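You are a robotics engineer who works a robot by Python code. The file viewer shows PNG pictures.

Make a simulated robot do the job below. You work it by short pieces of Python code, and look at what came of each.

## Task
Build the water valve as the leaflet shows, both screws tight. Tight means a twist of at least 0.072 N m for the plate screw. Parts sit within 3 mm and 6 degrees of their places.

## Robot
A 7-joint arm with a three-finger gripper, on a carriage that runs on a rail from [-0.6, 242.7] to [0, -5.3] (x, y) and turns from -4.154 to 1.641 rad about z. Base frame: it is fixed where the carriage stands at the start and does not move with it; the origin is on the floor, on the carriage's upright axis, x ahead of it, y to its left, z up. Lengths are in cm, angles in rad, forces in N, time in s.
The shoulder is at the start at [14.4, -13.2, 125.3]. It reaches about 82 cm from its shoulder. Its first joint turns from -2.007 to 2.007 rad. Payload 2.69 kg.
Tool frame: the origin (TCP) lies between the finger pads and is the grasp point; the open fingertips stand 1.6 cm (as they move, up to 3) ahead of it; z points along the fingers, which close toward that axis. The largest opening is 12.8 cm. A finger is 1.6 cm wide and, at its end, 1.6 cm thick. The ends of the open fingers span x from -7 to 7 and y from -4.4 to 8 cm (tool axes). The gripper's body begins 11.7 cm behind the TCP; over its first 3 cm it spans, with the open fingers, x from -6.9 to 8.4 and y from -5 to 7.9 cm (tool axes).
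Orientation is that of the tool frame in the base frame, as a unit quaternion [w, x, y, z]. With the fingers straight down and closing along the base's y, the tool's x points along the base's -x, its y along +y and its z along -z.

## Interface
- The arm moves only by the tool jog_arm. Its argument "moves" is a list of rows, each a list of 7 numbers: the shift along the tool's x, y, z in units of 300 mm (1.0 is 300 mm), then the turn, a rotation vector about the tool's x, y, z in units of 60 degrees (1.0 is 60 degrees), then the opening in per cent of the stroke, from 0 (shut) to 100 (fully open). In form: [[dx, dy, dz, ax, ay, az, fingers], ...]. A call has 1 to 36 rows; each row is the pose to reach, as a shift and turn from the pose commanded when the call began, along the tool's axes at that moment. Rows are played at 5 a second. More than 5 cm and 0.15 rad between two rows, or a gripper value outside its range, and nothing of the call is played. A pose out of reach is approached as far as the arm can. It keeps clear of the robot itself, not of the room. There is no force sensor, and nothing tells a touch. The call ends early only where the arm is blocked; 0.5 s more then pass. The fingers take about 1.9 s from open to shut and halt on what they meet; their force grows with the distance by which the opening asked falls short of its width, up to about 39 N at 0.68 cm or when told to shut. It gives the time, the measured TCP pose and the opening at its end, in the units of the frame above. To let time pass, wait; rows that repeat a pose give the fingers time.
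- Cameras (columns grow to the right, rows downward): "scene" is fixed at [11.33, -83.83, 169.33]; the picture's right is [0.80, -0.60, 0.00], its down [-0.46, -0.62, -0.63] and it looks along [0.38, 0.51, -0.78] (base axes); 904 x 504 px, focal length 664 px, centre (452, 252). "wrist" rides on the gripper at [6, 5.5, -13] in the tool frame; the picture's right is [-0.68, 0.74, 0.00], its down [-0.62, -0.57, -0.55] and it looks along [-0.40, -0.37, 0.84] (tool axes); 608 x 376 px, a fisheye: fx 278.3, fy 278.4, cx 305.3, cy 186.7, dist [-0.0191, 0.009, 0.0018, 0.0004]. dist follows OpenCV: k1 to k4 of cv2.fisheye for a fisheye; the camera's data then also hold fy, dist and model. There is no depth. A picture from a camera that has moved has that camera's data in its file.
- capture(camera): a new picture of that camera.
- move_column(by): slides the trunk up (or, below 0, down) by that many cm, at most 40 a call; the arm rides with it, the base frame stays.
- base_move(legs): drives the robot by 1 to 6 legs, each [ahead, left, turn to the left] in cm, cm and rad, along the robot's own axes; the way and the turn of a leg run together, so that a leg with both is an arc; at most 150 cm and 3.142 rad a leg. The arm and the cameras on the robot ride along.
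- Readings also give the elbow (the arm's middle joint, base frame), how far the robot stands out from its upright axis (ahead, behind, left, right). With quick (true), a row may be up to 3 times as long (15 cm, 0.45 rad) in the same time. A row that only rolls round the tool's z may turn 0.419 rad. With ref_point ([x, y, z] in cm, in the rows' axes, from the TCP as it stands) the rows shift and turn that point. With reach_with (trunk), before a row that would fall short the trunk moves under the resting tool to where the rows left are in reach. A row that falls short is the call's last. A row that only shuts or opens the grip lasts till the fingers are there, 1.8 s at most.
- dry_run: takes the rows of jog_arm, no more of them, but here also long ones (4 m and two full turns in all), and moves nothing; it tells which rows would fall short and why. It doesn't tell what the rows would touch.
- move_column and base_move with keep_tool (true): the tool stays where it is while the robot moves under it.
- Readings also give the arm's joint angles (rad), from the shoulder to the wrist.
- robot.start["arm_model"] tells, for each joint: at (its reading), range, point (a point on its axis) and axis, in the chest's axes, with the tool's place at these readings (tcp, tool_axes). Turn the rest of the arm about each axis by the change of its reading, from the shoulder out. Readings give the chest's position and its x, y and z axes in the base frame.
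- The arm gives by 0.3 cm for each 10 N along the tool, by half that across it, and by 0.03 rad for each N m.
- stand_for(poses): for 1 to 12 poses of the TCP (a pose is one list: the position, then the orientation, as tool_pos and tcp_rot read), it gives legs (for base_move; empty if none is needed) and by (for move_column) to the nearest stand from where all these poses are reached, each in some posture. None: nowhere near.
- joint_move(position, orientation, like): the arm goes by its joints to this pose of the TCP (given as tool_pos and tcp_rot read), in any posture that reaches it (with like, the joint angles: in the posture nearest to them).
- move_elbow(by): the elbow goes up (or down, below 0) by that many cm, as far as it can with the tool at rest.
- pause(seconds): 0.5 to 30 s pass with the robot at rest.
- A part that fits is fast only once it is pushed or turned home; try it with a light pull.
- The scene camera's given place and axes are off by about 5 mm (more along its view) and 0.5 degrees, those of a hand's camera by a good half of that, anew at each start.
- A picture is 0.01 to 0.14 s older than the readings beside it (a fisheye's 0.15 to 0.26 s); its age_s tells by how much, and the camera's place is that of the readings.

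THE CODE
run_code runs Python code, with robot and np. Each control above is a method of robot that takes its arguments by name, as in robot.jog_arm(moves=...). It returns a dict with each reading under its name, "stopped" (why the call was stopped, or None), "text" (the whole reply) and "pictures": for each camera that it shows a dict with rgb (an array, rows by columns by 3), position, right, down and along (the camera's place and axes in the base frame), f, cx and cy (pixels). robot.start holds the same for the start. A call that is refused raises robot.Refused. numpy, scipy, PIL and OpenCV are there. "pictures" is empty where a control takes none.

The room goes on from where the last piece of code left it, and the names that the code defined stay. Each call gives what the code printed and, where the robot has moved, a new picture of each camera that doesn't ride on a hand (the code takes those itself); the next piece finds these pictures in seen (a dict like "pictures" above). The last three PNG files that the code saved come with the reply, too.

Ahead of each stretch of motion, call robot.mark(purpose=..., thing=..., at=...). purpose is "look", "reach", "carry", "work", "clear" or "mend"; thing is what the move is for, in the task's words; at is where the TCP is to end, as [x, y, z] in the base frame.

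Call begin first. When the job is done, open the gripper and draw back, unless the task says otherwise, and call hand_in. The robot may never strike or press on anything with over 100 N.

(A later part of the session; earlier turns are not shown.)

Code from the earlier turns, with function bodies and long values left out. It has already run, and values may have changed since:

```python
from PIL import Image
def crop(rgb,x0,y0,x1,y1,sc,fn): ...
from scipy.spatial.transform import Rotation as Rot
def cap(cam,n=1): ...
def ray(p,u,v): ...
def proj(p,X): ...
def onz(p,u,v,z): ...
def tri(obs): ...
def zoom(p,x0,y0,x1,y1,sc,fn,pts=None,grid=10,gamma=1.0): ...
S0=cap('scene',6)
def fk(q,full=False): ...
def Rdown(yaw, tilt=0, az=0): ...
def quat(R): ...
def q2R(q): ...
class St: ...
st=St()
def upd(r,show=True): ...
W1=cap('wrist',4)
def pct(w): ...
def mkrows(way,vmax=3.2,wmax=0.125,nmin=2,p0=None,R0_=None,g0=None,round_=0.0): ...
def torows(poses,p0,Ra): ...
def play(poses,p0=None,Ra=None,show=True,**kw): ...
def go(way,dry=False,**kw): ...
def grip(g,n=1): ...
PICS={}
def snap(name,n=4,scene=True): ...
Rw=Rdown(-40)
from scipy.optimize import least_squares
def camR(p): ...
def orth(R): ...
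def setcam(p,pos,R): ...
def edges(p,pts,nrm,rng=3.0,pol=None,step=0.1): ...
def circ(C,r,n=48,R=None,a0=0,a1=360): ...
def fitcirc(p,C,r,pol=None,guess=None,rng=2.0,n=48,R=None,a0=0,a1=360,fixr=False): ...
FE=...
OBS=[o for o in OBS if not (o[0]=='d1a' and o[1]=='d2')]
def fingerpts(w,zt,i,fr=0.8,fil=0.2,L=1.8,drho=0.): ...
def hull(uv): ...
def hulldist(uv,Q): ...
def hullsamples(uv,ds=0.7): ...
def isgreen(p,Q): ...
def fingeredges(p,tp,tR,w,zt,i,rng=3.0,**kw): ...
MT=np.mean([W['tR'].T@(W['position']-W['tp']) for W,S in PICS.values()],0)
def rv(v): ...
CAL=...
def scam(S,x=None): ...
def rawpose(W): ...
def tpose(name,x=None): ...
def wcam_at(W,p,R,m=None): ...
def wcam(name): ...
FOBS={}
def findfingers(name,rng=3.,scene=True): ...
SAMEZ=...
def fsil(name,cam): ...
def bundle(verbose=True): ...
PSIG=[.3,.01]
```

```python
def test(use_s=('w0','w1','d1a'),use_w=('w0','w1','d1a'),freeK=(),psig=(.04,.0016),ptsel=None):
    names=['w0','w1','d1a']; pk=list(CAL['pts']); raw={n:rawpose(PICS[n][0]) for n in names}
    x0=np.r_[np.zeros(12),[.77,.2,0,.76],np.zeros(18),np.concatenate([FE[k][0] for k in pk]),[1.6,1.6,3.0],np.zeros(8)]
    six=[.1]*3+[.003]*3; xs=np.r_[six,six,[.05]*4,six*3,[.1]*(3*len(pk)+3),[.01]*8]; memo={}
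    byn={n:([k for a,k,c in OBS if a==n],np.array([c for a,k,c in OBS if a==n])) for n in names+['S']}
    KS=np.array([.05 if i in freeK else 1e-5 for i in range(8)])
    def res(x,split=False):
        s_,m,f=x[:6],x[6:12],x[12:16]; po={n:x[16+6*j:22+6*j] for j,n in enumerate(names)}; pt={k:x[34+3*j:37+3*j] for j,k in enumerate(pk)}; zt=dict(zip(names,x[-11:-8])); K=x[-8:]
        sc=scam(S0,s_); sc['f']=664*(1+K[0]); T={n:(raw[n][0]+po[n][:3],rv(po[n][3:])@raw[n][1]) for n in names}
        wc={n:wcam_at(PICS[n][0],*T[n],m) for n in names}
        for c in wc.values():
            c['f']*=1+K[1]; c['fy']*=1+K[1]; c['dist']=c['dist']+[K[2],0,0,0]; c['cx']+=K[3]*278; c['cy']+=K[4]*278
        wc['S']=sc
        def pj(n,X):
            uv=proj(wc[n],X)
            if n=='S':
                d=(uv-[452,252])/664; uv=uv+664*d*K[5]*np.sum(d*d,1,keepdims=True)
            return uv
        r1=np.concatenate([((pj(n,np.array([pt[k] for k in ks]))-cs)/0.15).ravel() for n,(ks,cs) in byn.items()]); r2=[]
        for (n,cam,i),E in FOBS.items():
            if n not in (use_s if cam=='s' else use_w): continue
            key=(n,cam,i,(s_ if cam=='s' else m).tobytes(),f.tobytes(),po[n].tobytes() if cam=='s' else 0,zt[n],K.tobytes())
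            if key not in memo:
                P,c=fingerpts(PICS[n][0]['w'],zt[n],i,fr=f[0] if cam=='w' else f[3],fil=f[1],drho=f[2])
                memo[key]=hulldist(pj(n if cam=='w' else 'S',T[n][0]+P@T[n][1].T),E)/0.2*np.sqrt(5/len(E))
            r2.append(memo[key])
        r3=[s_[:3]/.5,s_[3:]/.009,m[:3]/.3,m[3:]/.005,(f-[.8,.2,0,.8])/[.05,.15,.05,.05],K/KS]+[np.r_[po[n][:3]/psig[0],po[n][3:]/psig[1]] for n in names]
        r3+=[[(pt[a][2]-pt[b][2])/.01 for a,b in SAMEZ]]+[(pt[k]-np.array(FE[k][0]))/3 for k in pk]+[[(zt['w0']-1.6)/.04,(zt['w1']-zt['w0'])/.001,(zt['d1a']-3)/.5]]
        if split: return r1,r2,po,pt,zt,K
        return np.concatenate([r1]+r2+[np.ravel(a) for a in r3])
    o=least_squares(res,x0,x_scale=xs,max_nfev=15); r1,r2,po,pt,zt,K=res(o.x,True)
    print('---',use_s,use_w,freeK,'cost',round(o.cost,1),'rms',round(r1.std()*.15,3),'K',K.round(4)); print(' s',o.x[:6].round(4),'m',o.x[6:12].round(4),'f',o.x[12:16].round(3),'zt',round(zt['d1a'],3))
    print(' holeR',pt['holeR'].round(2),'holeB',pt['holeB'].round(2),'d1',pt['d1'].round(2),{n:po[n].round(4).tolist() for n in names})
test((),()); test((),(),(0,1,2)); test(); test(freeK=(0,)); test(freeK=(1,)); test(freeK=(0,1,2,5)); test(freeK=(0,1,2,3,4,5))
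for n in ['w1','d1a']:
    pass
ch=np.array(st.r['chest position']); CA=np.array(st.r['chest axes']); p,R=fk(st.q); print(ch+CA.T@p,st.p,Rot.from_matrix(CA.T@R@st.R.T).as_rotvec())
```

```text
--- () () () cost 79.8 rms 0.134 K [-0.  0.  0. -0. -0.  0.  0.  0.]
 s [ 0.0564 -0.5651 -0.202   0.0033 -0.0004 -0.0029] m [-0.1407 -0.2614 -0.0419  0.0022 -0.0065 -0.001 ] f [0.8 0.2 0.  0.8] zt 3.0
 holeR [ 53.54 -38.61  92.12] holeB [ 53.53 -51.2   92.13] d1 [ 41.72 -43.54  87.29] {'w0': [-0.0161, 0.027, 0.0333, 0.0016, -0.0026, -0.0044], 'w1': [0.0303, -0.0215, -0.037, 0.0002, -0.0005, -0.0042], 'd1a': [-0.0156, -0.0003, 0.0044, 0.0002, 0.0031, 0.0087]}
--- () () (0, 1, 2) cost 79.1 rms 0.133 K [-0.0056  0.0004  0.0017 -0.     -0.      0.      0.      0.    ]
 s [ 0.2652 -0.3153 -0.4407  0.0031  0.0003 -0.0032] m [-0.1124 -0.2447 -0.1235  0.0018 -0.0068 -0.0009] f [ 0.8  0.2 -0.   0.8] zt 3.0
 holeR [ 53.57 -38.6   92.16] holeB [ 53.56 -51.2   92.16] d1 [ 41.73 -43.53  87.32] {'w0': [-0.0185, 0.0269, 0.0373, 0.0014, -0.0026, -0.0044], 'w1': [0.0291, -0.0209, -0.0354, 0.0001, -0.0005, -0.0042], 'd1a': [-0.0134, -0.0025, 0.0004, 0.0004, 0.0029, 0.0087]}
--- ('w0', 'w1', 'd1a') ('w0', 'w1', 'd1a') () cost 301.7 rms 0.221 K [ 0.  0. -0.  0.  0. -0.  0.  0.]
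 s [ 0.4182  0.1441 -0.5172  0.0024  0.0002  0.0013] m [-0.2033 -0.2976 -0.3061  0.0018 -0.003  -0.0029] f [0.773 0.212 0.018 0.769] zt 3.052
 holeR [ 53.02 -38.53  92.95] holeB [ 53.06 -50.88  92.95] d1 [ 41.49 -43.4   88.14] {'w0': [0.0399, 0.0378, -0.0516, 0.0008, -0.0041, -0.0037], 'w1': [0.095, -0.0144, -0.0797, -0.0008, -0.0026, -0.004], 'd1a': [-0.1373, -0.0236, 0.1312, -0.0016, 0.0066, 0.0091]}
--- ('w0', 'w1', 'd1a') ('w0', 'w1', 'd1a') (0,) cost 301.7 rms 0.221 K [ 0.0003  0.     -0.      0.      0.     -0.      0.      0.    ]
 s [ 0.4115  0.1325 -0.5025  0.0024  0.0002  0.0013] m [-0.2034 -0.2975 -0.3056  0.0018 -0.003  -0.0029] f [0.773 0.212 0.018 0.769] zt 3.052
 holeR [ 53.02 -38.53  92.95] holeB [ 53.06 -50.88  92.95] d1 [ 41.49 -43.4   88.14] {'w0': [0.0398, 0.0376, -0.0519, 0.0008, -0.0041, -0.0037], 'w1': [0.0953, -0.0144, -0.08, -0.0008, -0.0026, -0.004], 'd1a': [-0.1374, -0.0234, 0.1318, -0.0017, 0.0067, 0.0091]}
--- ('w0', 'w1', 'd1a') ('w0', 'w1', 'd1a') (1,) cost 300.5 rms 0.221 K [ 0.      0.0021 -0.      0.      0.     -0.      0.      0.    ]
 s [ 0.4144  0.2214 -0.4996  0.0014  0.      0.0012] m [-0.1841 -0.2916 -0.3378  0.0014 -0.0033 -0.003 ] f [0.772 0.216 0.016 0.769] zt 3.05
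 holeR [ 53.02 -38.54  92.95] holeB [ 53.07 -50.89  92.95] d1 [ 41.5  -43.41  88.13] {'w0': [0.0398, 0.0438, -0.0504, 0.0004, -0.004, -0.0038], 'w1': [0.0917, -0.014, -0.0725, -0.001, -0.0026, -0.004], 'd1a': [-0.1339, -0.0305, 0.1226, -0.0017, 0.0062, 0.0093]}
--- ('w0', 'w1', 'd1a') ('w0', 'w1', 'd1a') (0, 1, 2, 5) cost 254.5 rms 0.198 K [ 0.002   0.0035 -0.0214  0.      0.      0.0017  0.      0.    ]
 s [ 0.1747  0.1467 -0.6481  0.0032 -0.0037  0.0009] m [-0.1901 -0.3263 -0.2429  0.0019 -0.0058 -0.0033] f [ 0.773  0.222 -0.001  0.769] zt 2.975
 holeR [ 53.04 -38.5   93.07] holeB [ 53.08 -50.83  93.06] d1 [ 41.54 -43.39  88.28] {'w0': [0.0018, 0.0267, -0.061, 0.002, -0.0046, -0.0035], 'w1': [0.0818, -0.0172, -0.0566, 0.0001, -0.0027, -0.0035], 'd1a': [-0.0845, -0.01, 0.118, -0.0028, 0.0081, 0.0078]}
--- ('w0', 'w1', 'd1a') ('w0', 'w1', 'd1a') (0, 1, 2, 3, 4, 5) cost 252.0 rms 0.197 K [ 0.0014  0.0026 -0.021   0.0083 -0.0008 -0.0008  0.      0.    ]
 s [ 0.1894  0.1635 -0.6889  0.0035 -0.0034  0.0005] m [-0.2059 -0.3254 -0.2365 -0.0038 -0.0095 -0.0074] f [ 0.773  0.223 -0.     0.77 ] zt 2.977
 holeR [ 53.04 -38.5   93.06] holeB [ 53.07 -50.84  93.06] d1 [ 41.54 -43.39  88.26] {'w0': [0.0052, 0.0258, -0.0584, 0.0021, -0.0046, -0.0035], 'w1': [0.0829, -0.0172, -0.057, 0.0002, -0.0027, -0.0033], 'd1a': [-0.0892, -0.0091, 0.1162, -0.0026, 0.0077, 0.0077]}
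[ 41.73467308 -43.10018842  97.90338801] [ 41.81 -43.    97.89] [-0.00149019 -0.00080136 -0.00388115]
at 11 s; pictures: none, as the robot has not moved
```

```python
ps=(.05,.005)
test((),(),psig=ps); test((),('w0','w1','d1a'),psig=ps); test(('w0','w1'),('w0','w1','d1a'),psig=ps); test(('w0','w1'),(),psig=ps); test(('d1a',),(),psig=ps); test(('d1a',),('d1a',),psig=ps); test(('w0','w1','d1a'),(),psig=ps)
Image.fromarray(np.hstack([zoom(W1,385,60,445,120,10,None,pts=fsil('w1','w')),zoom(W1,160,105,220,165,10,None,pts=fsil('w1','w')),zoom(W1,300,230,360,290,10,None,pts=fsil('w1','w'))])).save('a.png')
```

```text
--- () () () cost 51.0 rms 0.123 K [-0.  0.  0. -0. -0.  0.  0.  0.]
 s [ 0.0859 -0.721  -0.127   0.0047 -0.0007 -0.0018] m [-0.1674 -0.1054 -0.0389  0.0015 -0.0052 -0.0011] f [0.8 0.2 0.  0.8] zt 3.0
 holeR [ 53.69 -38.47  92.03] holeB [ 53.68 -51.09  92.03] d1 [ 41.83 -43.42  87.19] {'w0': [-0.0368, 0.0315, 0.0343, 0.0009, -0.0058, -0.0048], 'w1': [0.0543, -0.0177, -0.0459, -0.0006, -0.0028, -0.0045], 'd1a': [-0.0207, -0.0049, 0.0126, 0.0016, 0.0039, 0.0103]}
--- () ('w0', 'w1', 'd1a') () cost 132.8 rms 0.124 K [-0. -0.  0.  0. -0.  0.  0.  0.]
 s [ 0.1787 -0.815  -0.215   0.005  -0.0004 -0.0006] m [-0.1941 -0.3518 -0.1193 -0.0002 -0.0055 -0.0032] f [ 0.77   1.529 -0.006  0.8  ] zt 2.987
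 holeR [ 53.57 -38.63  92.18] holeB [ 53.58 -51.21  92.18] d1 [ 41.75 -43.58  87.36] {'w0': [-0.0435, 0.0263, 0.021, -0.0005, -0.0038, -0.0058], 'w1': [0.0364, -0.0178, -0.05, -0.002, -0.001, -0.0056], 'd1a': [0.0034, 0.0021, 0.03, 0.0004, 0.0052, 0.0095]}
--- ('w0', 'w1') ('w0', 'w1', 'd1a') () cost 126.2 rms 0.134 K [-0.  0.  0.  0. -0.  0.  0.  0.]
 s [-0.0958  0.1866 -0.5018  0.0008 -0.0049 -0.0035] m [-0.1702 -0.3869 -0.2968 -0.0031 -0.0056 -0.0041] f [0.772 0.206 0.009 0.776] zt 3.01
 holeR [ 53.35 -38.52  92.66] holeB [ 53.34 -50.98  92.67] d1 [ 41.66 -43.41  87.84] {'w0': [-0.0174, -0.0254, -0.0476, 0.0, -0.0052, -0.0064], 'w1': [0.1008, -0.0468, -0.0892, -0.0021, -0.002, -0.006], 'd1a': [-0.0834, 0.0716, 0.1382, -0.0013, 0.0055, 0.0074]}
--- ('w0', 'w1') () () cost 67.8 rms 0.125 K [-0.  0. -0. -0. -0.  0.  0.  0.]
 s [-0.0296 -0.4646  0.0413  0.0032 -0.003  -0.0001] m [-0.0216 -0.0266 -0.2191  0.0006 -0.0071 -0.0044] f [0.8   0.214 0.103 0.776] zt 3.0
 holeR [ 53.65 -38.27  92.25] holeB [ 53.67 -50.89  92.26] d1 [ 41.81 -43.25  87.4 ] {'w0': [-0.0184, 0.0168, 0.029, 0.0007, -0.0053, -0.0052], 'w1': [0.0615, -0.0247, -0.0594, -0.0008, -0.0028, -0.0049], 'd1a': [-0.0451, 0.0132, 0.0285, 0.0024, 0.0048, 0.0096]}
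--- ('d1a',) () () cost 62.0 rms 0.124 K [-0. -0. -0. -0. -0.  0.  0.  0.]
 s [ 0.1753 -0.7561 -0.0493  0.0045 -0.0015  0.0078] m [ 0.2236 -0.1278 -0.1476  0.0013 -0.0053 -0.0115] f [0.8   0.201 0.039 0.784] zt 3.452
 holeR [ 53.39 -38.12  92.15] holeB [ 53.5  -50.75  92.15] d1 [ 41.58 -43.19  87.3 ] {'w0': [-0.0309, 0.0354, 0.0336, 0.0015, -0.0065, -0.005], 'w1': [0.0637, -0.0102, -0.0475, 0.0, -0.0035, -0.0047], 'd1a': [-0.0359, -0.0175, 0.0136, 0.0016, 0.0042, 0.0096]}
--- ('d1a',) ('d1a',) () cost 113.7 rms 0.156 K [-0. -0. -0. -0. -0.  0.  0.  0.]
 s [-0.4459 -0.1885  0.0515 -0.0023 -0.0071  0.0032] m [ 0.0167 -0.1868 -0.1683  0.0001 -0.004  -0.0074] f [0.796 0.118 0.078 0.782] zt 3.585
 holeR [ 53.42 -38.29  92.21] holeB [ 53.49 -50.88  92.21] d1 [ 41.64 -43.33  87.29] {'w0': [-0.0419, 0.0282, 0.0211, -0.0001, -0.0061, -0.0042], 'w1': [0.042, -0.02, -0.0579, -0.0016, -0.0032, -0.004], 'd1a': [0.0029, -0.0055, 0.0353, 0.0006, 0.0092, 0.0097]}
--- ('w0', 'w1', 'd1a') () () cost 91.1 rms 0.137 K [-0.  0. -0. -0. -0.  0.  0.  0.]
 s [ 0.3066 -0.2087 -0.2515  0.0039  0.001   0.0013] m [ 0.1914 -0.1865 -0.1514  0.0008 -0.0077 -0.0071] f [0.8   0.245 0.039 0.774] zt 3.378
 holeR [ 53.31 -38.24  92.39] holeB [ 53.34 -50.78  92.39] d1 [ 41.55 -43.2   87.57] {'w0': [-0.0334, -0.0063, 0.0033, 0.0037, -0.0055, -0.0046], 'w1': [0.0572, 0.0017, -0.1001, 0.0011, -0.0037, -0.0047], 'd1a': [-0.0275, 0.0069, 0.0971, 0.0022, 0.0067, 0.0075]}
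at 11 s; pictures: a.png
```

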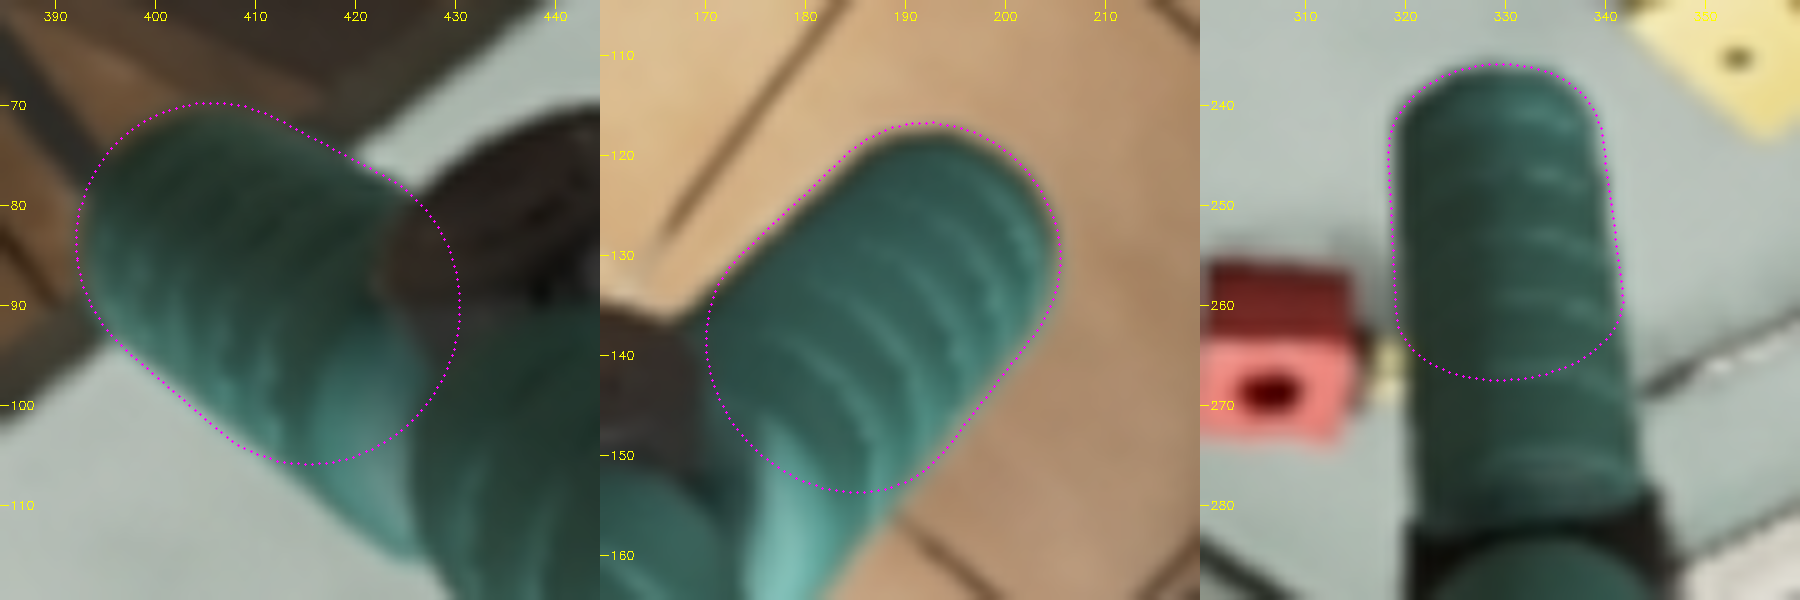

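```python
robot.mark(purpose='reach',thing='first diaphragm',at=[41.6,-43.4,91.0])
go([([41.6,-43.4,93.3],Rw,pct(2.6))])
W,S=snap('d1b'); print(W['position'],W['tR'].T@(W['position']-W['tp']))
zoom(W,0,0,608,376,2.5,'a.png',grid=50)
zoom(W,245,100,365,200,10,'b.png')
zoom(S,415,285,490,375,10,'c.png')
```

```text
t 13.0 p [41.59, -43.61, 93.37] rot [0.001, 0.342, 0.94, 0.001] w 2.54 q [-0.009, 0.016, 0.684, 1.97, -0.14, 0.562, -0.202] chest [-0.03, -4.99, 120.3] stop None
[ 40.3  -35.44 106.3 ] [  6.2229735    5.46406016 -12.92348821]
at 13 s; pictures: scene, a.png, b.png, c.png
```

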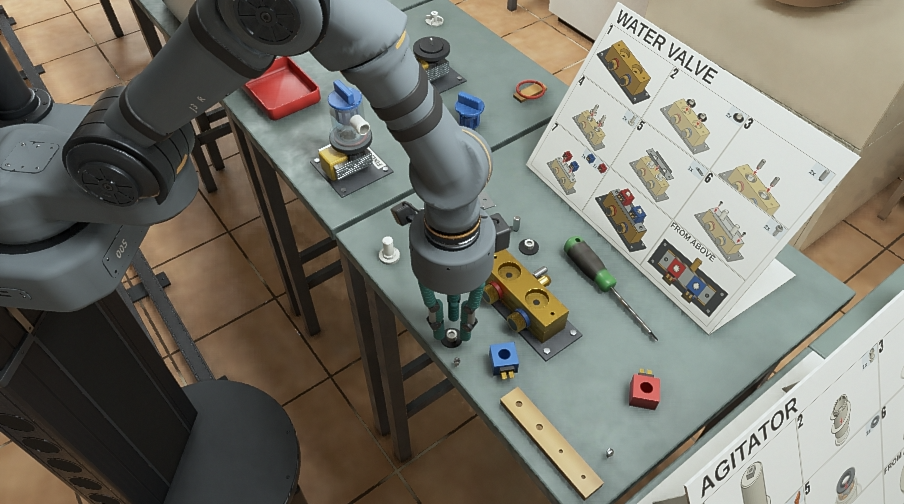

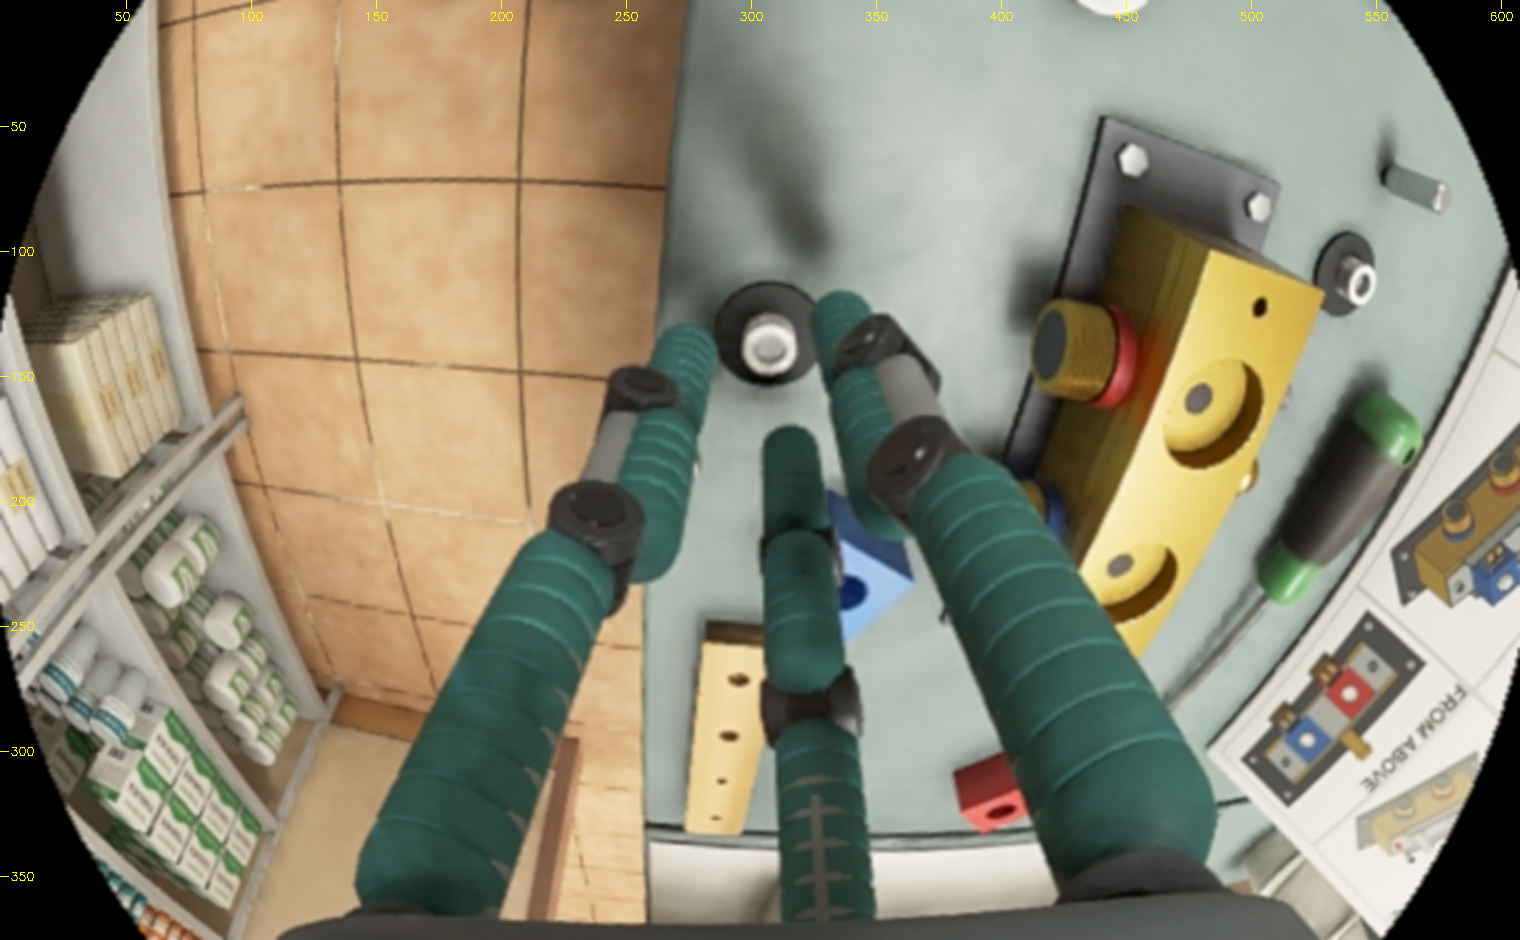

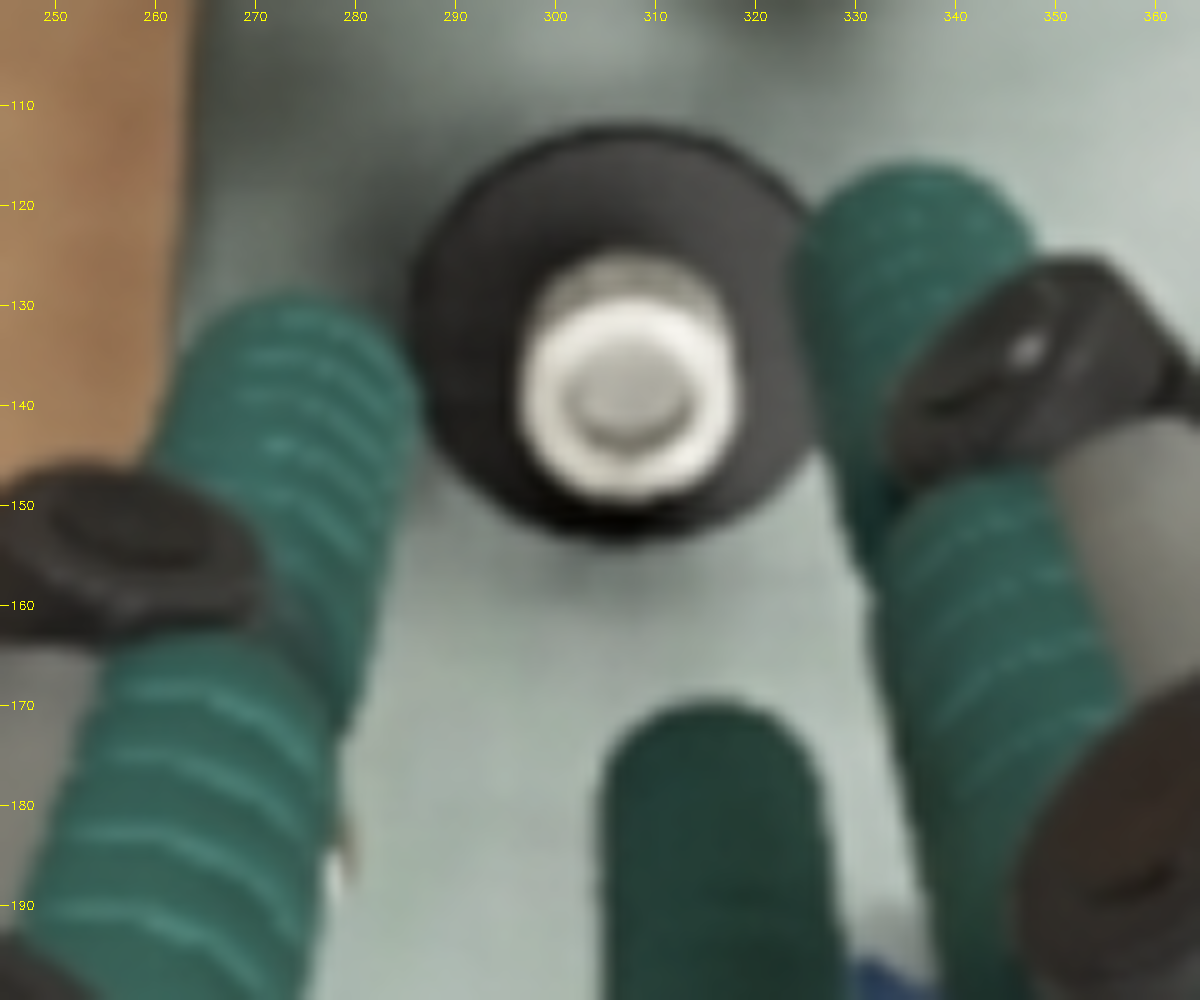

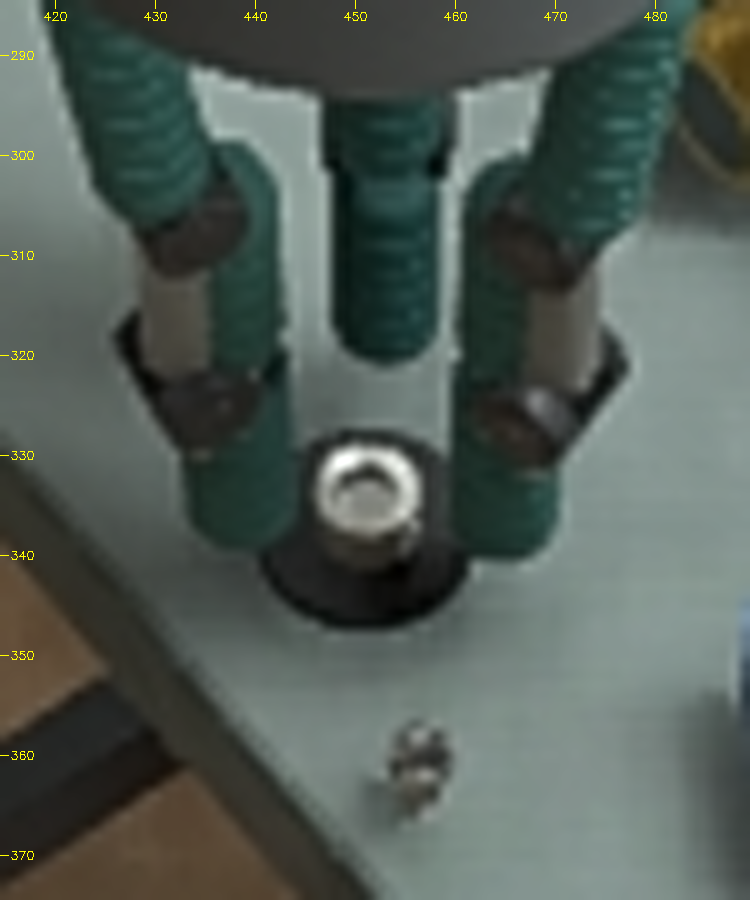

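```python
def addobs(name,g,rng=1.5,cam=None):
    global OBS
    OBS=[o for o in OBS if not(o[0]==name and o[1] in g)]; c_=wcam(name) if cam is None else cam
    for k,uv in g.items():
        r={'d1':1.65,'d2':1.65,'seatR':.475,'seatB':.475,'holeR':.24,'holeB':.24,'d1hub':.75,'d2hub':.75,'w1':.4,'w2':.4}.get(k,FE[k][1])
        c,rr,e,P=fitcirc(c_,CAL['pts'][k],r,FE[k][2],uv,rng=rng); ok=e<0.22 and abs(rr/r-1)<0.3
        print(k,c.round(2),None if uv is None else (c-uv).round(2),round(rr,2),round(e,2),ok)
        if ok: OBS.append((name,k,c))
addobs('d1b',{'holeR':(503.3,122.3),'seatR':(478.8,159),'seatB':(447.7,225.6),'bolt1':(452.7,63.6),'bolt3':(503.2,82),'d2hub':(544,113),'d1hub':(307.4,139.5),'w1':(295,271.7),'w2':(291.4,293.8),'w3':(288,312),'w4':(285.6,326.6),'red':(401,323.6)})
CAL['zt']['d1b']=3.1
def test2(use_s,use_w,psig=(.05,.002),sysig=(.1,.006),names=('w0','w1','d1a','d1b'),grp={'w0':0,'w1':0,'d1a':1,'d1b':1},rsig=.05,tsig=1e-5,keep=False):
    pk=list(CAL['pts']); raw={n:rawpose(PICS[n][0]) for n in names}; N=len(names); ng=max(grp.values())+1
    x0=np.r_[np.zeros(12),[.77,.2,0,.76],np.zeros(6*N),np.concatenate([FE[k][0] for k in pk]),[CAL['zt'][n] for n in names],np.zeros(N),np.zeros(N),np.zeros(6*ng)]
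    six=[.1]*3+[.003]*3; xs=np.r_[six,six,[.05]*4,six*N,[.1]*(3*len(pk)+3*N),six*ng]; memo={}
    byn={n:([k for a,k,c in OBS if a==n],np.array([c for a,k,c in OBS if a==n])) for n in list(names)+['S']}
    def res(x,split=False):
        s_,m,f=x[:6],x[6:12],x[12:16]; po={n:x[16+6*j:22+6*j] for j,n in enumerate(names)}; i=16+6*N; pt={k:x[i+3*j:i+3+3*j] for j,k in enumerate(pk)}; i+=3*len(pk)
        zt=dict(zip(names,x[i:i+N])); dr=dict(zip(names,x[i+N:i+2*N])); tl=dict(zip(names,x[i+2*N:i+3*N])); sy=x[i+3*N:].reshape(-1,6)
        sc=scam(S0,s_); T={n:(raw[n][0]+po[n][:3],rv(po[n][3:])@raw[n][1]) for n in names}
        wc={n:wcam_at(PICS[n][0],*T[n],m) for n in names}; wc['S']=sc
        r1=np.concatenate([((proj(wc[n],np.array([pt[k] for k in ks]))-cs)/0.15).ravel() for n,(ks,cs) in byn.items()]); r2=[]
        for (n,cam,i),E in FOBS.items():
            if n not in (use_s if cam=='s' else use_w): continue
            key=(n,cam,i,(s_ if cam=='s' else m).tobytes(),f.tobytes(),po[n].tobytes() if cam=='s' else 0,zt[n],dr[n],tl[n])
            if key not in memo:
                P,c=fingerpts(PICS[n][0]['w'],zt[n],i,fr=f[0] if cam=='w' else f[3],fil=f[1],drho=dr[n]); P=P+np.outer(zt[n]-P[:,2],c/np.linalg.norm(c))*tl[n]
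                memo[key]=hulldist(proj(wc[n if cam=='w' else 'S'],T[n][0]+P@T[n][1].T),E)/0.2*np.sqrt(5/len(E))
            r2.append(memo[key])
        r3=[s_[:3]/.6,s_[3:]/.009,m[:3]/.3,m[3:]/.005,(f-[.8,.2,0,.8])/[.05,.1,.05,.05]]+[(po[n]-sy[grp[n]])/np.repeat(psig,3) for n in names]+[sy/np.repeat(sysig,3)]
        r3+=[[(pt[a][2]-pt[b][2])/.01 for a,b in SAMEZ]]+[(pt[k]-np.array(FE[k][0]))/3 for k in pk]+[[(zt['w0']-1.6)/.04,(zt['w1']-zt['w0'])/.001]+[(zt[n]-3)/.5 for n in names[2:]]]+[[dr[n]/rsig for n in names],[tl[n]/tsig for n in names]]
        if split: return r1,r2,po,pt,zt,dr,tl
        return np.concatenate([r1]+r2+[np.ravel(a) for a in r3])
    o=least_squares(res,x0,x_scale=xs,max_nfev=15); r1,r2,po,pt,zt,dr,tl=res(o.x,True)
    print('---',use_s,use_w,'cost',round(o.cost,1),'rms',round(r1.std()*.15,3),'fing',round(sum((a**2).sum() for a in r2)/2,1)); print(' s',o.x[:6].round(4),'m',o.x[6:12].round(4),'f',o.x[12:16].round(3),'zt',np.round(list(zt.values()),2),'dr',np.round(list(dr.values()),3),'tl',np.round(list(tl.values()),3))
    print(' holeR',pt['holeR'].round(2),'holeB',pt['holeB'].round(2),'d1',pt['d1'].round(2),'hub',pt['d1hub'].round(2),{n:po[n].round(4).tolist() for n in names})
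    n=names[-1]; p=raw[n][0]+po[n][:3]; R=rv(po[n][3:])@raw[n][1]; print(' hub from tips (world)',(pt['d1hub']-p-R@[0,0,zt[n]]).round(3),'disc',(pt['d1']-p-R@[0,0,zt[n]]).round(3))
    if keep: CAL['s'],CAL['m'],CAL['fing']=o.x[:6],o.x[6:12],o.x[12:16]; CAL['pose'].update(po); CAL['pts'].update(pt); CAL['zt'].update(zt)
test2((),())
A=('w0','w1','d1a'); test2(A,A,keep=True)
findfingers('d1b',3); A=('w0','w1','d1a','d1b'); test2(A,A,keep=True); findfingers('d1b',1.5); print({k:len(v) for k,v in FOBS.items() if k[0]=='d1b'})
test2(A,A); test2(A,A,rsig=.5); test2(A,A,rsig=.5,tsig=.1)
```

```text
holeR [503.51 122.56] [0.21 0.26] 0.24 0.09 True
seatR [479.03 159.16] [0.23 0.16] 0.47 0.1 True
seatB [447.57 225.77] [-0.13  0.17] 0.46 0.1 True
bolt1 [453.03  63.77] [0.33 0.17] 0.42 0.15 True
bolt3 [503.57  82.61] [0.37 0.61] 0.41 0.1 True
d2hub [544.51 113.52] [0.51 0.52] 0.72 0.1 True
d1hub [307.34 139.58] [-0.06  0.08] 0.72 0.12 True
w1 [295.09 271.59] [ 0.09 -0.11] 0.38 0.1 True
w2 [291.16 294.06] [-0.24  0.26] 0.37 0.1 True
w3 [288.59 312.11] [0.59 0.11] 0.27 0.13 True
w4 [285.49 326.71] [-0.11  0.11] 0.32 0.1 True
red [399.94 324.39] [-1.06  0.79] 0.75 0.1 True
--- () () cost 84.0 rms 0.127 fing 0.0
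 s [ 0.2006 -0.1878 -0.6237  0.0052 -0.0009 -0.0011] m [-0.1112 -0.1647 -0.0186  0.0013 -0.004  -0.0007] f [ 0.8  0.2 -0.   0.8] zt [1.6 1.6 3.  3. ] dr [ 0. -0.  0. -0.] tl [ 0.  0.  0. -0.]
 holeR [ 53.28 -38.42  92.49] holeB [ 53.27 -50.89  92.49] d1 [ 41.57 -43.32  87.7 ] hub [ 41.56 -43.34  88.76] {'w0': [0.025, 0.0635, -0.0511, 0.0008, -0.0073, -0.0041], 'w1': [0.0914, 0.0136, -0.0977, -0.0008, -0.0057, -0.0039], 'd1a': [-0.1751, -0.0167, 0.2375, 0.0012, 0.0023, 0.0115], 'd1b': [0.0423, -0.0409, -0.075, -0.0007, 0.0002, -0.001]}
 hub from tips (world) [-0.054  0.251 -1.532] disc [-0.048  0.278 -2.595]
--- ('w0', 'w1', 'd1a') ('w0', 'w1', 'd1a') cost 234.2 rms 0.18 fing 91.5
 s [ 0.5586 -0.0559 -0.5664  0.0041 -0.      0.0049] m [-0.1749 -0.2866 -0.3681  0.0008 -0.0031 -0.0027] f [0.776 0.188 0.    0.759] zt [1.61 1.61 3.04 3.  ] dr [0.058 0.057 0.014 0.   ] tl [ 0.  0.  0. -0.]
 holeR [ 52.95 -38.54  93.13] holeB [ 53.02 -50.87  93.13] d1 [ 41.42 -43.44  88.36] hub [ 41.43 -43.47  89.42] {'w0': [0.0839, 0.1604, -0.1824, -0.0059, -0.0054, -0.0038], 'w1': [0.1159, 0.0825, -0.2163, -0.0076, -0.0051, -0.0045], 'd1a': [-0.1882, -0.1105, 0.3135, -0.0009, 0.0106, 0.0129], 'd1b': [-0.0391, -0.1195, 0.0632, -0.0031, 0.0049, 0.0005]}
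 hub from tips (world) [-0.094  0.208 -1.017] disc [-0.101  0.242 -2.073]
--- ('w0', 'w1', 'd1a', 'd1b') ('w0', 'w1', 'd1a', 'd1b') cost 545.5 rms 0.198 fing 382.6
 s [ 0.2006  0.2939 -0.449  -0.001  -0.0038  0.0024] m [-0.2379 -0.3513 -0.3135 -0.0008 -0.0014 -0.0033] f [0.769 0.223 0.    0.773] zt [1.61 1.61 3.07 3.1 ] dr [0.012 0.003 0.001 0.128] tl [ 0.  0.  0. -0.]
 holeR [ 53.09 -38.55  93.  ] holeB [ 53.15 -50.91  93.  ] d1 [ 41.54 -43.47  88.18] hub [ 41.54 -43.5   89.24] {'w0': [-0.037, 0.0959, -0.1274, -0.0047, -0.0099, -0.0034], 'w1': [0.0799, 0.0401, -0.1964, -0.007, -0.0083, -0.0041], 'd1a': [-0.1081, -0.086, 0.255, -0.0022, 0.0069, 0.0127], 'd1b': [0.0531, -0.0569, 0.0484, -0.0042, 0.004, -0.0004]}
 hub from tips (world) [-0.075  0.117 -1.077] disc [-0.073  0.146 -2.143]
{('d1b', 'w', 0): 13, ('d1b', 'w', 2): 20, ('d1b', 's', 0): 24, ('d1b', 's', 1): 18, ('d1b', 's', 2): 35}
--- ('w0', 'w1', 'd1a', 'd1b') ('w0', 'w1', 'd1a', 'd1b') cost 321.8 rms 0.197 fing 162.5
 s [ 0.1605  0.1775 -0.535   0.0006 -0.0048  0.0026] m [-0.1797 -0.3513 -0.3435 -0.0021 -0.0038 -0.0034] f [0.774 0.204 0.    0.767] zt [1.61 1.61 3.07 3.07] dr [0.035 0.031 0.009 0.055] tl [ 0.  0.  0. -0.]
 holeR [ 53.12 -38.53  93.01] holeB [ 53.17 -50.9   93.01] d1 [ 41.55 -43.46  88.2 ] hub [ 41.53 -43.49  89.26] {'w0': [-0.0243, 0.1157, -0.1657, -0.0063, -0.0084, -0.0038], 'w1': [0.0651, 0.0425, -0.2084, -0.008, -0.007, -0.004], 'd1a': [-0.0949, -0.0985, 0.2817, -0.0002, 0.0102, 0.013], 'd1b': [0.0437, -0.0602, 0.0768, -0.0019, 0.0066, 0.0002]}
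 hub from tips (world) [-0.063  0.125 -1.109] disc [-0.049  0.158 -2.175]
--- ('w0', 'w1', 'd1a', 'd1b') ('w0', 'w1', 'd1a', 'd1b') cost 320.2 rms 0.196 fing 162.9
 s [ 0.0846  0.0131 -0.3204  0.0007 -0.0047  0.0027] m [-0.1563 -0.328  -0.3957 -0.0018 -0.0039 -0.0033] f [0.777 0.202 0.    0.77 ] zt [1.61 1.61 3.07 3.08] dr [0.064 0.059 0.019 0.064] tl [ 0.  0.  0. -0.]
 holeR [ 53.19 -38.52  92.96] holeB [ 53.24 -50.94  92.96] d1 [ 41.57 -43.47  88.13] hub [ 41.56 -43.5   89.2 ] {'w0': [-0.0473, 0.1319, -0.1192, -0.0063, -0.0084, -0.0038], 'w1': [0.0381, 0.0539, -0.1777, -0.0078, -0.0069, -0.004], 'd1a': [-0.0685, -0.1058, 0.2456, 0.0, 0.0102, 0.013], 'd1b': [0.0693, -0.0693, 0.025, -0.0017, 0.0067, 0.0003]}
 hub from tips (world) [-0.064  0.126 -1.116] disc [-0.049  0.16  -2.185]
--- ('w0', 'w1', 'd1a', 'd1b') ('w0', 'w1', 'd1a', 'd1b') cost 306.8 rms 0.196 fing 150.5
 s [ 0.0892 -0.0072 -0.2981  0.0006 -0.0045  0.0028] m [-0.1435 -0.2953 -0.3592 -0.0001 -0.0045 -0.0031] f [0.778 0.179 0.    0.77 ] zt [1.61 1.61 3.08 3.09] dr [0.053 0.042 0.014 0.073] tl [ 0.021  0.026  0.011 -0.027]
 holeR [ 53.19 -38.52  92.93] holeB [ 53.25 -50.94  92.93] d1 [ 41.57 -43.47  88.1 ] hub [ 41.56 -43.5   89.17] {'w0': [-0.0478, 0.1401, -0.1196, -0.0049, -0.0078, -0.0037], 'w1': [0.0376, 0.0634, -0.1759, -0.0065, -0.0063, -0.0039], 'd1a': [-0.0684, -0.1131, 0.2455, 0.0016, 0.0096, 0.0133], 'd1b': [0.0697, -0.0782, 0.0237, -0.0001, 0.0061, 0.0005]}
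 hub from tips (world) [-0.065  0.127 -1.134] disc [-0.051  0.161 -2.203]
at 13 s; pictures: none, as the robot has not moved
```

```python
Wa=cap('wrist',3)
r=upd(robot.pause(seconds=0.5))
W,S=snap('d1c')
for nm,p in [('old',PICS['d1b'][0]),('new',Wa),('paused',W)]:
    print(nm,p['age_s'],p['position'],p['right'],[fitcirc(p,CAL['pts'][k],rr,FE[k][2],uv)[0].round(2) for k,rr,uv in [('holeR',.24,(503.5,122.5)),('d1hub',.75,(307.3,139.6)),('w2',.4,(291.2,294))]])
print(np.abs(W['rgb'].astype(float)-PICS['d1b'][0]['rgb']).mean(),np.abs(Wa['rgb'].astype(float)-PICS['d1b'][0]['rgb']).mean())
zoom(W,245,100,365,200,10,'b.png')
```

```text
t 13.5 p [41.59, -43.61, 93.37] rot [0.001, 0.342, 0.94, 0.001] w 2.59 q [-0.009, 0.016, 0.684, 1.97, -0.14, 0.562, -0.204] chest [-0.02, -4.99, 120.3] stop None
old 0.219 [ 40.3  -35.44 106.3 ] [0.9916 0.1289 0.0022] [array([503.51, 122.57]), array([307.39, 139.59]), array([291.18, 294.05])]
new 0.219 [ 40.3  -35.44 106.3 ] [0.9916 0.1289 0.0022] [array([503.5 , 122.56]), array([307.39, 139.59]), array([291.19, 294.06])]
paused 0.229 [ 40.3  -35.44 106.3 ] [0.9916 0.1287 0.0021] [array([503.72, 122.54]), array([307.63, 139.6 ]), array([291.34, 294.11])]
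9.163092863475176 0.457846327920866
at 14 s; pictures: scene, b.png
```

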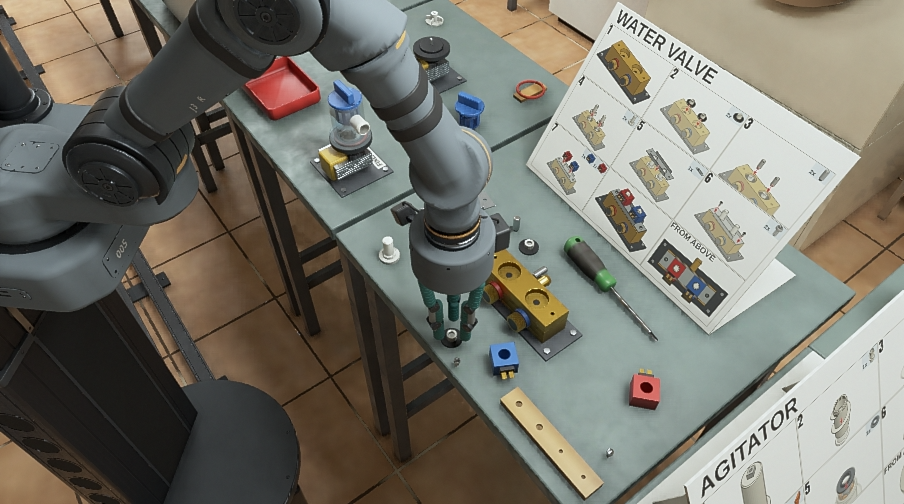

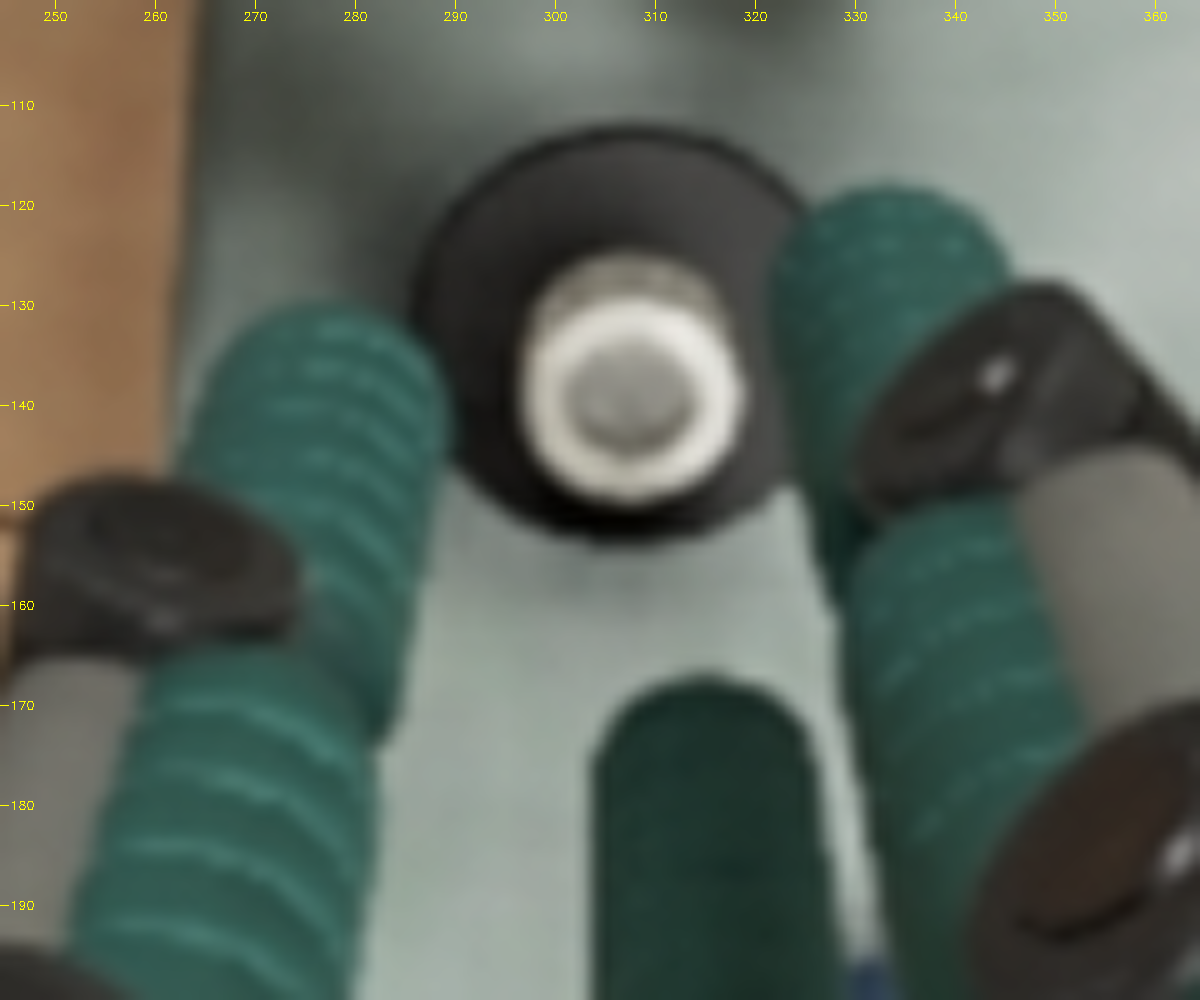

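```python
CAL['zt']['d1c']=3.05; CAL['pose']['d1c']=CAL['pose']['d1b'].copy()
addobs('d1c',{k:c for n,k,c in OBS if n=='d1b'})
OBS=[o for o in OBS if o[0]!='d1b']
for k in list(FOBS):
    if k[0]=='d1b' or (k[0]=='d1a'): FOBS.pop(k)
LOOSE={'d1a':10,'w1':3}
def bundle(verbose=True,showpts=True):
    names=sorted({o[0] for o in OBS if o[0]!='S'}|{k[0] for k in FOBS}); pk=list(CAL['pts']); zn=sorted({k[0] for k in FOBS})
    x0=np.r_[CAL['s'],CAL['m'],CAL['fing'],np.concatenate([CAL['pose'].get(n,np.zeros(6)) for n in names]),np.concatenate([CAL['pts'][k] for k in pk]),[CAL['zt'][n] for n in zn],np.zeros(len(zn))]
    six=[.1]*3+[.003]*3; xs=np.r_[six,six,[.05]*4,six*len(names),[.1]*(3*len(pk)+2*len(zn))]
    def unp(x):
        i=16; po={n:x[i+6*j:i+6*j+6] for j,n in enumerate(names)}; i+=6*len(names)
        pt={k:x[i+3*j:i+3*j+3] for j,k in enumerate(pk)}; i+=3*len(pk)
        return x[:6],x[6:12],x[12:16],po,pt,dict(zip(zn,x[i:i+len(zn)])),dict(zip(zn,x[i+len(zn):]))
    raw={n:rawpose(PICS[n][0]) for n in names}; memo={}
    byn={n:([k for a,k,c in OBS if a==n],np.array([c for a,k,c in OBS if a==n])) for n in names+['S'] if any(o[0]==n for o in OBS)}
    def res(x,split=False):
        s_,m,f,po,pt,zt,dr=unp(x); sc=scam(S0,s_); T={n:(raw[n][0]+po[n][:3],rv(po[n][3:])@raw[n][1]) for n in names}
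        wc={n:wcam_at(PICS[n][0],*T[n],m) for n in names}; wc['S']=sc
        r1=np.concatenate([((proj(wc[n],np.array([pt[k] for k in ks]))-cs)/0.15).ravel() for n,(ks,cs) in byn.items()]); r2=[]
        for (n,cam,i),E in FOBS.items():
            key=(n,cam,i,(s_ if cam=='s' else m).tobytes(),f.tobytes(),po[n].tobytes() if cam=='s' else 0,zt[n],dr[n])
            if key not in memo:
                P,c=fingerpts(PICS[n][0]['w'],zt[n],i,fr=f[0] if cam=='w' else f[3],fil=f[1],drho=f[2]+dr[n]); 
                memo[key]=hulldist(proj(wc[n] if cam=='w' else sc,T[n][0]+P@T[n][1].T),E)/0.2*np.sqrt(5/len(E))
            r2.append(memo[key])
        r3=[s_[:3]/.6,s_[3:]/.009,m[:3]/.3,m[3:]/.005,(f-[.8,.2,0,.8])/[.05,.1,.05,.05]]+[np.r_[po[n][:3]/PSIG[0],po[n][3:]/PSIG[1]]/LOOSE.get(n,1) for n in names]
        r3+=[[(pt[a][2]-pt[b][2])/.01 for a,b in SAMEZ]]+[(pt[k]-np.array(FE[k][0]))/3 for k in pk]
        r3+=[[(zt[n]-1.6)/.04 if PICS[n][0]['w']>12.7 else (zt[n]-2.9)/.5 for n in zn],[dr[n]/.02 for n in zn]]
        r3+=[(pt['d1'][:2]-pt['d1hub'][:2])/.01,(pt['d2'][:2]-pt['d2hub'][:2])/.01,(pt['holeR']+pt['holeB']-pt['seatR']-pt['seatB'])[:2]/.01,(pt['holeR']+pt['holeB']-(pt['bolt1']+pt['bolt2']+pt['bolt3']+pt['bolt4'])/2)[:2]/.03]
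        if split: return r1,r2,r3
        return np.concatenate([r1]+r2+[np.ravel(a) for a in r3])
    o=least_squares(res,x0,loss='soft_l1',f_scale=2.5,x_scale=xs,max_nfev=15)
    CAL['s'],CAL['m'],CAL['fing'],po,pt,zt,dr=unp(o.x); CAL['pose'].update(po); CAL['pts'].update(pt); CAL['zt'].update(zt)
    if verbose:
        r1,r2,r3=res(o.x,True); sd=np.sqrt(np.diag(np.linalg.pinv(o.jac.T@o.jac))); _,sm,_,_,spt,szt,_=unp(sd)
        print('cost',round(o.cost,1),'pt rms px',(r1.std()*.15).round(3),'finger rms',[round(float(np.sqrt((a**2).sum()/5)*.2),2) for a in r2])
        print('scene',CAL['s'].round(4),'mount',CAL['m'].round(4),'+-',sm.round(4),'fing',CAL['fing'].round(3)); print('zt',{k:(PICS[k][0]['w'],round(float(v),3),round(float(szt[k]),3),round(float(dr[k]),3)) for k,v in zt.items()})
        for n in names: print(n,po[n].round(4))
        if showpts:
            for k in pk: print(k,pt[k].round(3),spt[k].round(2))
PSIG=[.05,.002]
findfingers('d1c',3); bundle(False); findfingers('d1c',1.5); bundle(); print({k:len(v) for k,v in FOBS.items()})
zoom(PICS['d1c'][0],245,100,365,200,10,'a.png',pts=fsil('d1c','w'))
zoom(PICS['d1c'][1],415,285,490,375,10,'b.png',pts=fsil('d1c','s'))
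print(tpose('d1c')[0])
```

```text
holeR [503.7  122.53] [ 0.19 -0.04] 0.24 0.1 True
seatR [479.16 159.24] [0.13 0.08] 0.48 0.1 True
seatB [447.72 225.82] [0.15 0.05] 0.48 0.1 True
bolt1 [453.2   63.86] [0.17 0.1 ] 0.43 0.11 True
bolt3 [503.68  82.67] [0.11 0.06] 0.42 0.1 True
d2hub [544.63 113.59] [0.13 0.07] 0.74 0.12 True
d1hub [307.63 139.6 ] [0.29 0.02] 0.74 0.12 True
w1 [295.34 271.62] [0.25 0.04] 0.39 0.08 True
w2 [291.33 294.1 ] [0.17 0.04] 0.38 0.1 True
w3 [288.64 312.25] [0.05 0.14] 0.28 0.12 True
w4 [286.12 326.91] [0.64 0.2 ] 0.28 0.05 True
red [399.99 324.46] [0.06 0.07] 0.74 0.11 True
cost 103.7 pt rms px 0.128 finger rms [0.31, 0.28, 0.18, 0.19, 0.17, 0.25, 0.31, 0.27, 0.15, 0.28, 0.22, 0.22, 0.13, 0.1, 0.19, 0.17]
scene [ 0.3213 -0.1691 -0.5079  0.0044 -0.0026  0.0036] mount [-0.1477 -0.3265 -0.3032 -0.0003 -0.0063 -0.0034] +- [0.0241 0.0282 0.0562 0.0014 0.0013 0.0006] fing [0.775 0.178 0.025 0.765]
zt {'d1c': (2.59, 2.953, 0.033, -0.014), 'w0': (12.79, 1.599, 0.029, 0.01), 'w1': (12.79, 1.607, 0.029, 0.008)}
d1a [-0.231   0.0351  0.3352  0.0027  0.0044  0.0144]
d1c [-0.0094  0.0291  0.0003 -0.0006  0.001   0.0006]
w0 [ 0.0006 -0.0215 -0.0015  0.0002 -0.0031 -0.0016]
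w1 [ 0.0799 -0.0501 -0.0343 -0.002  -0.001  -0.0014]
holeR [ 53.163 -38.44   92.916] [0.06 0.05 0.07]
holeB [ 53.224 -50.866  92.915] [0.06 0.05 0.07]
seatR [ 53.18  -41.641  91.939] [0.06 0.05 0.07]
seatB [ 53.209 -47.664  91.938] [0.06 0.05 0.07]
bolt1 [ 50.659 -36.145  88.755] [0.06 0.05 0.07]
bolt2 [ 50.729 -53.19   88.755] [0.06 0.06 0.07]
bolt3 [ 55.669 -36.132  88.755] [0.06 0.05 0.07]
bolt4 [ 55.715 -53.208  88.755] [0.07 0.06 0.07]
blue [ 44.856 -50.843  90.497] [0.05 0.05 0.07]
red [ 56.599 -65.806  90.5  ] [0.07 0.07 0.07]
d2hub [ 61.269 -37.107  89.215] [0.07 0.06 0.07]
d1hub [ 41.505 -43.389  89.217] [0.04 0.05 0.07]
d2 [ 61.268 -37.108  88.149] [0.07 0.06 0.07]
d1 [ 41.507 -43.384  88.15 ] [0.04 0.05 0.07]
w1 [ 42.203 -57.256  89.23 ] [0.05 0.06 0.07]
w2 [ 42.224 -61.259  89.236] [0.05 0.06 0.07]
w3 [ 42.248 -65.261  89.232] [0.06 0.07 0.07]
w4 [ 42.262 -69.254  89.225] [0.06 0.07 0.07]
tube2 [ 48.714 -30.751  91.941] [0.06 0.05 0.09]
{('w0', 'w', 0): 93, ('w0', 'w', 1): 102, ('w0', 'w', 2): 96, ('w0', 's', 0): 31, ('w0', 's', 1): 20, ('w0', 's', 2): 71, ('w1', 'w', 0): 61, ('w1', 'w', 1): 107, ('w1', 'w', 2): 95, ('w1', 's', 2): 59, ('d1c', 'w', 0): 62, ('d1c', 'w', 1): 46, ('d1c', 'w', 2): 92, ('d1c', 's', 0): 39, ('d1c', 's', 1): 21, ('d1c', 's', 2): 30}
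[ 41.55414847 -43.52190824  93.36916999]
at 14 s; pictures: a.png, b.png
```

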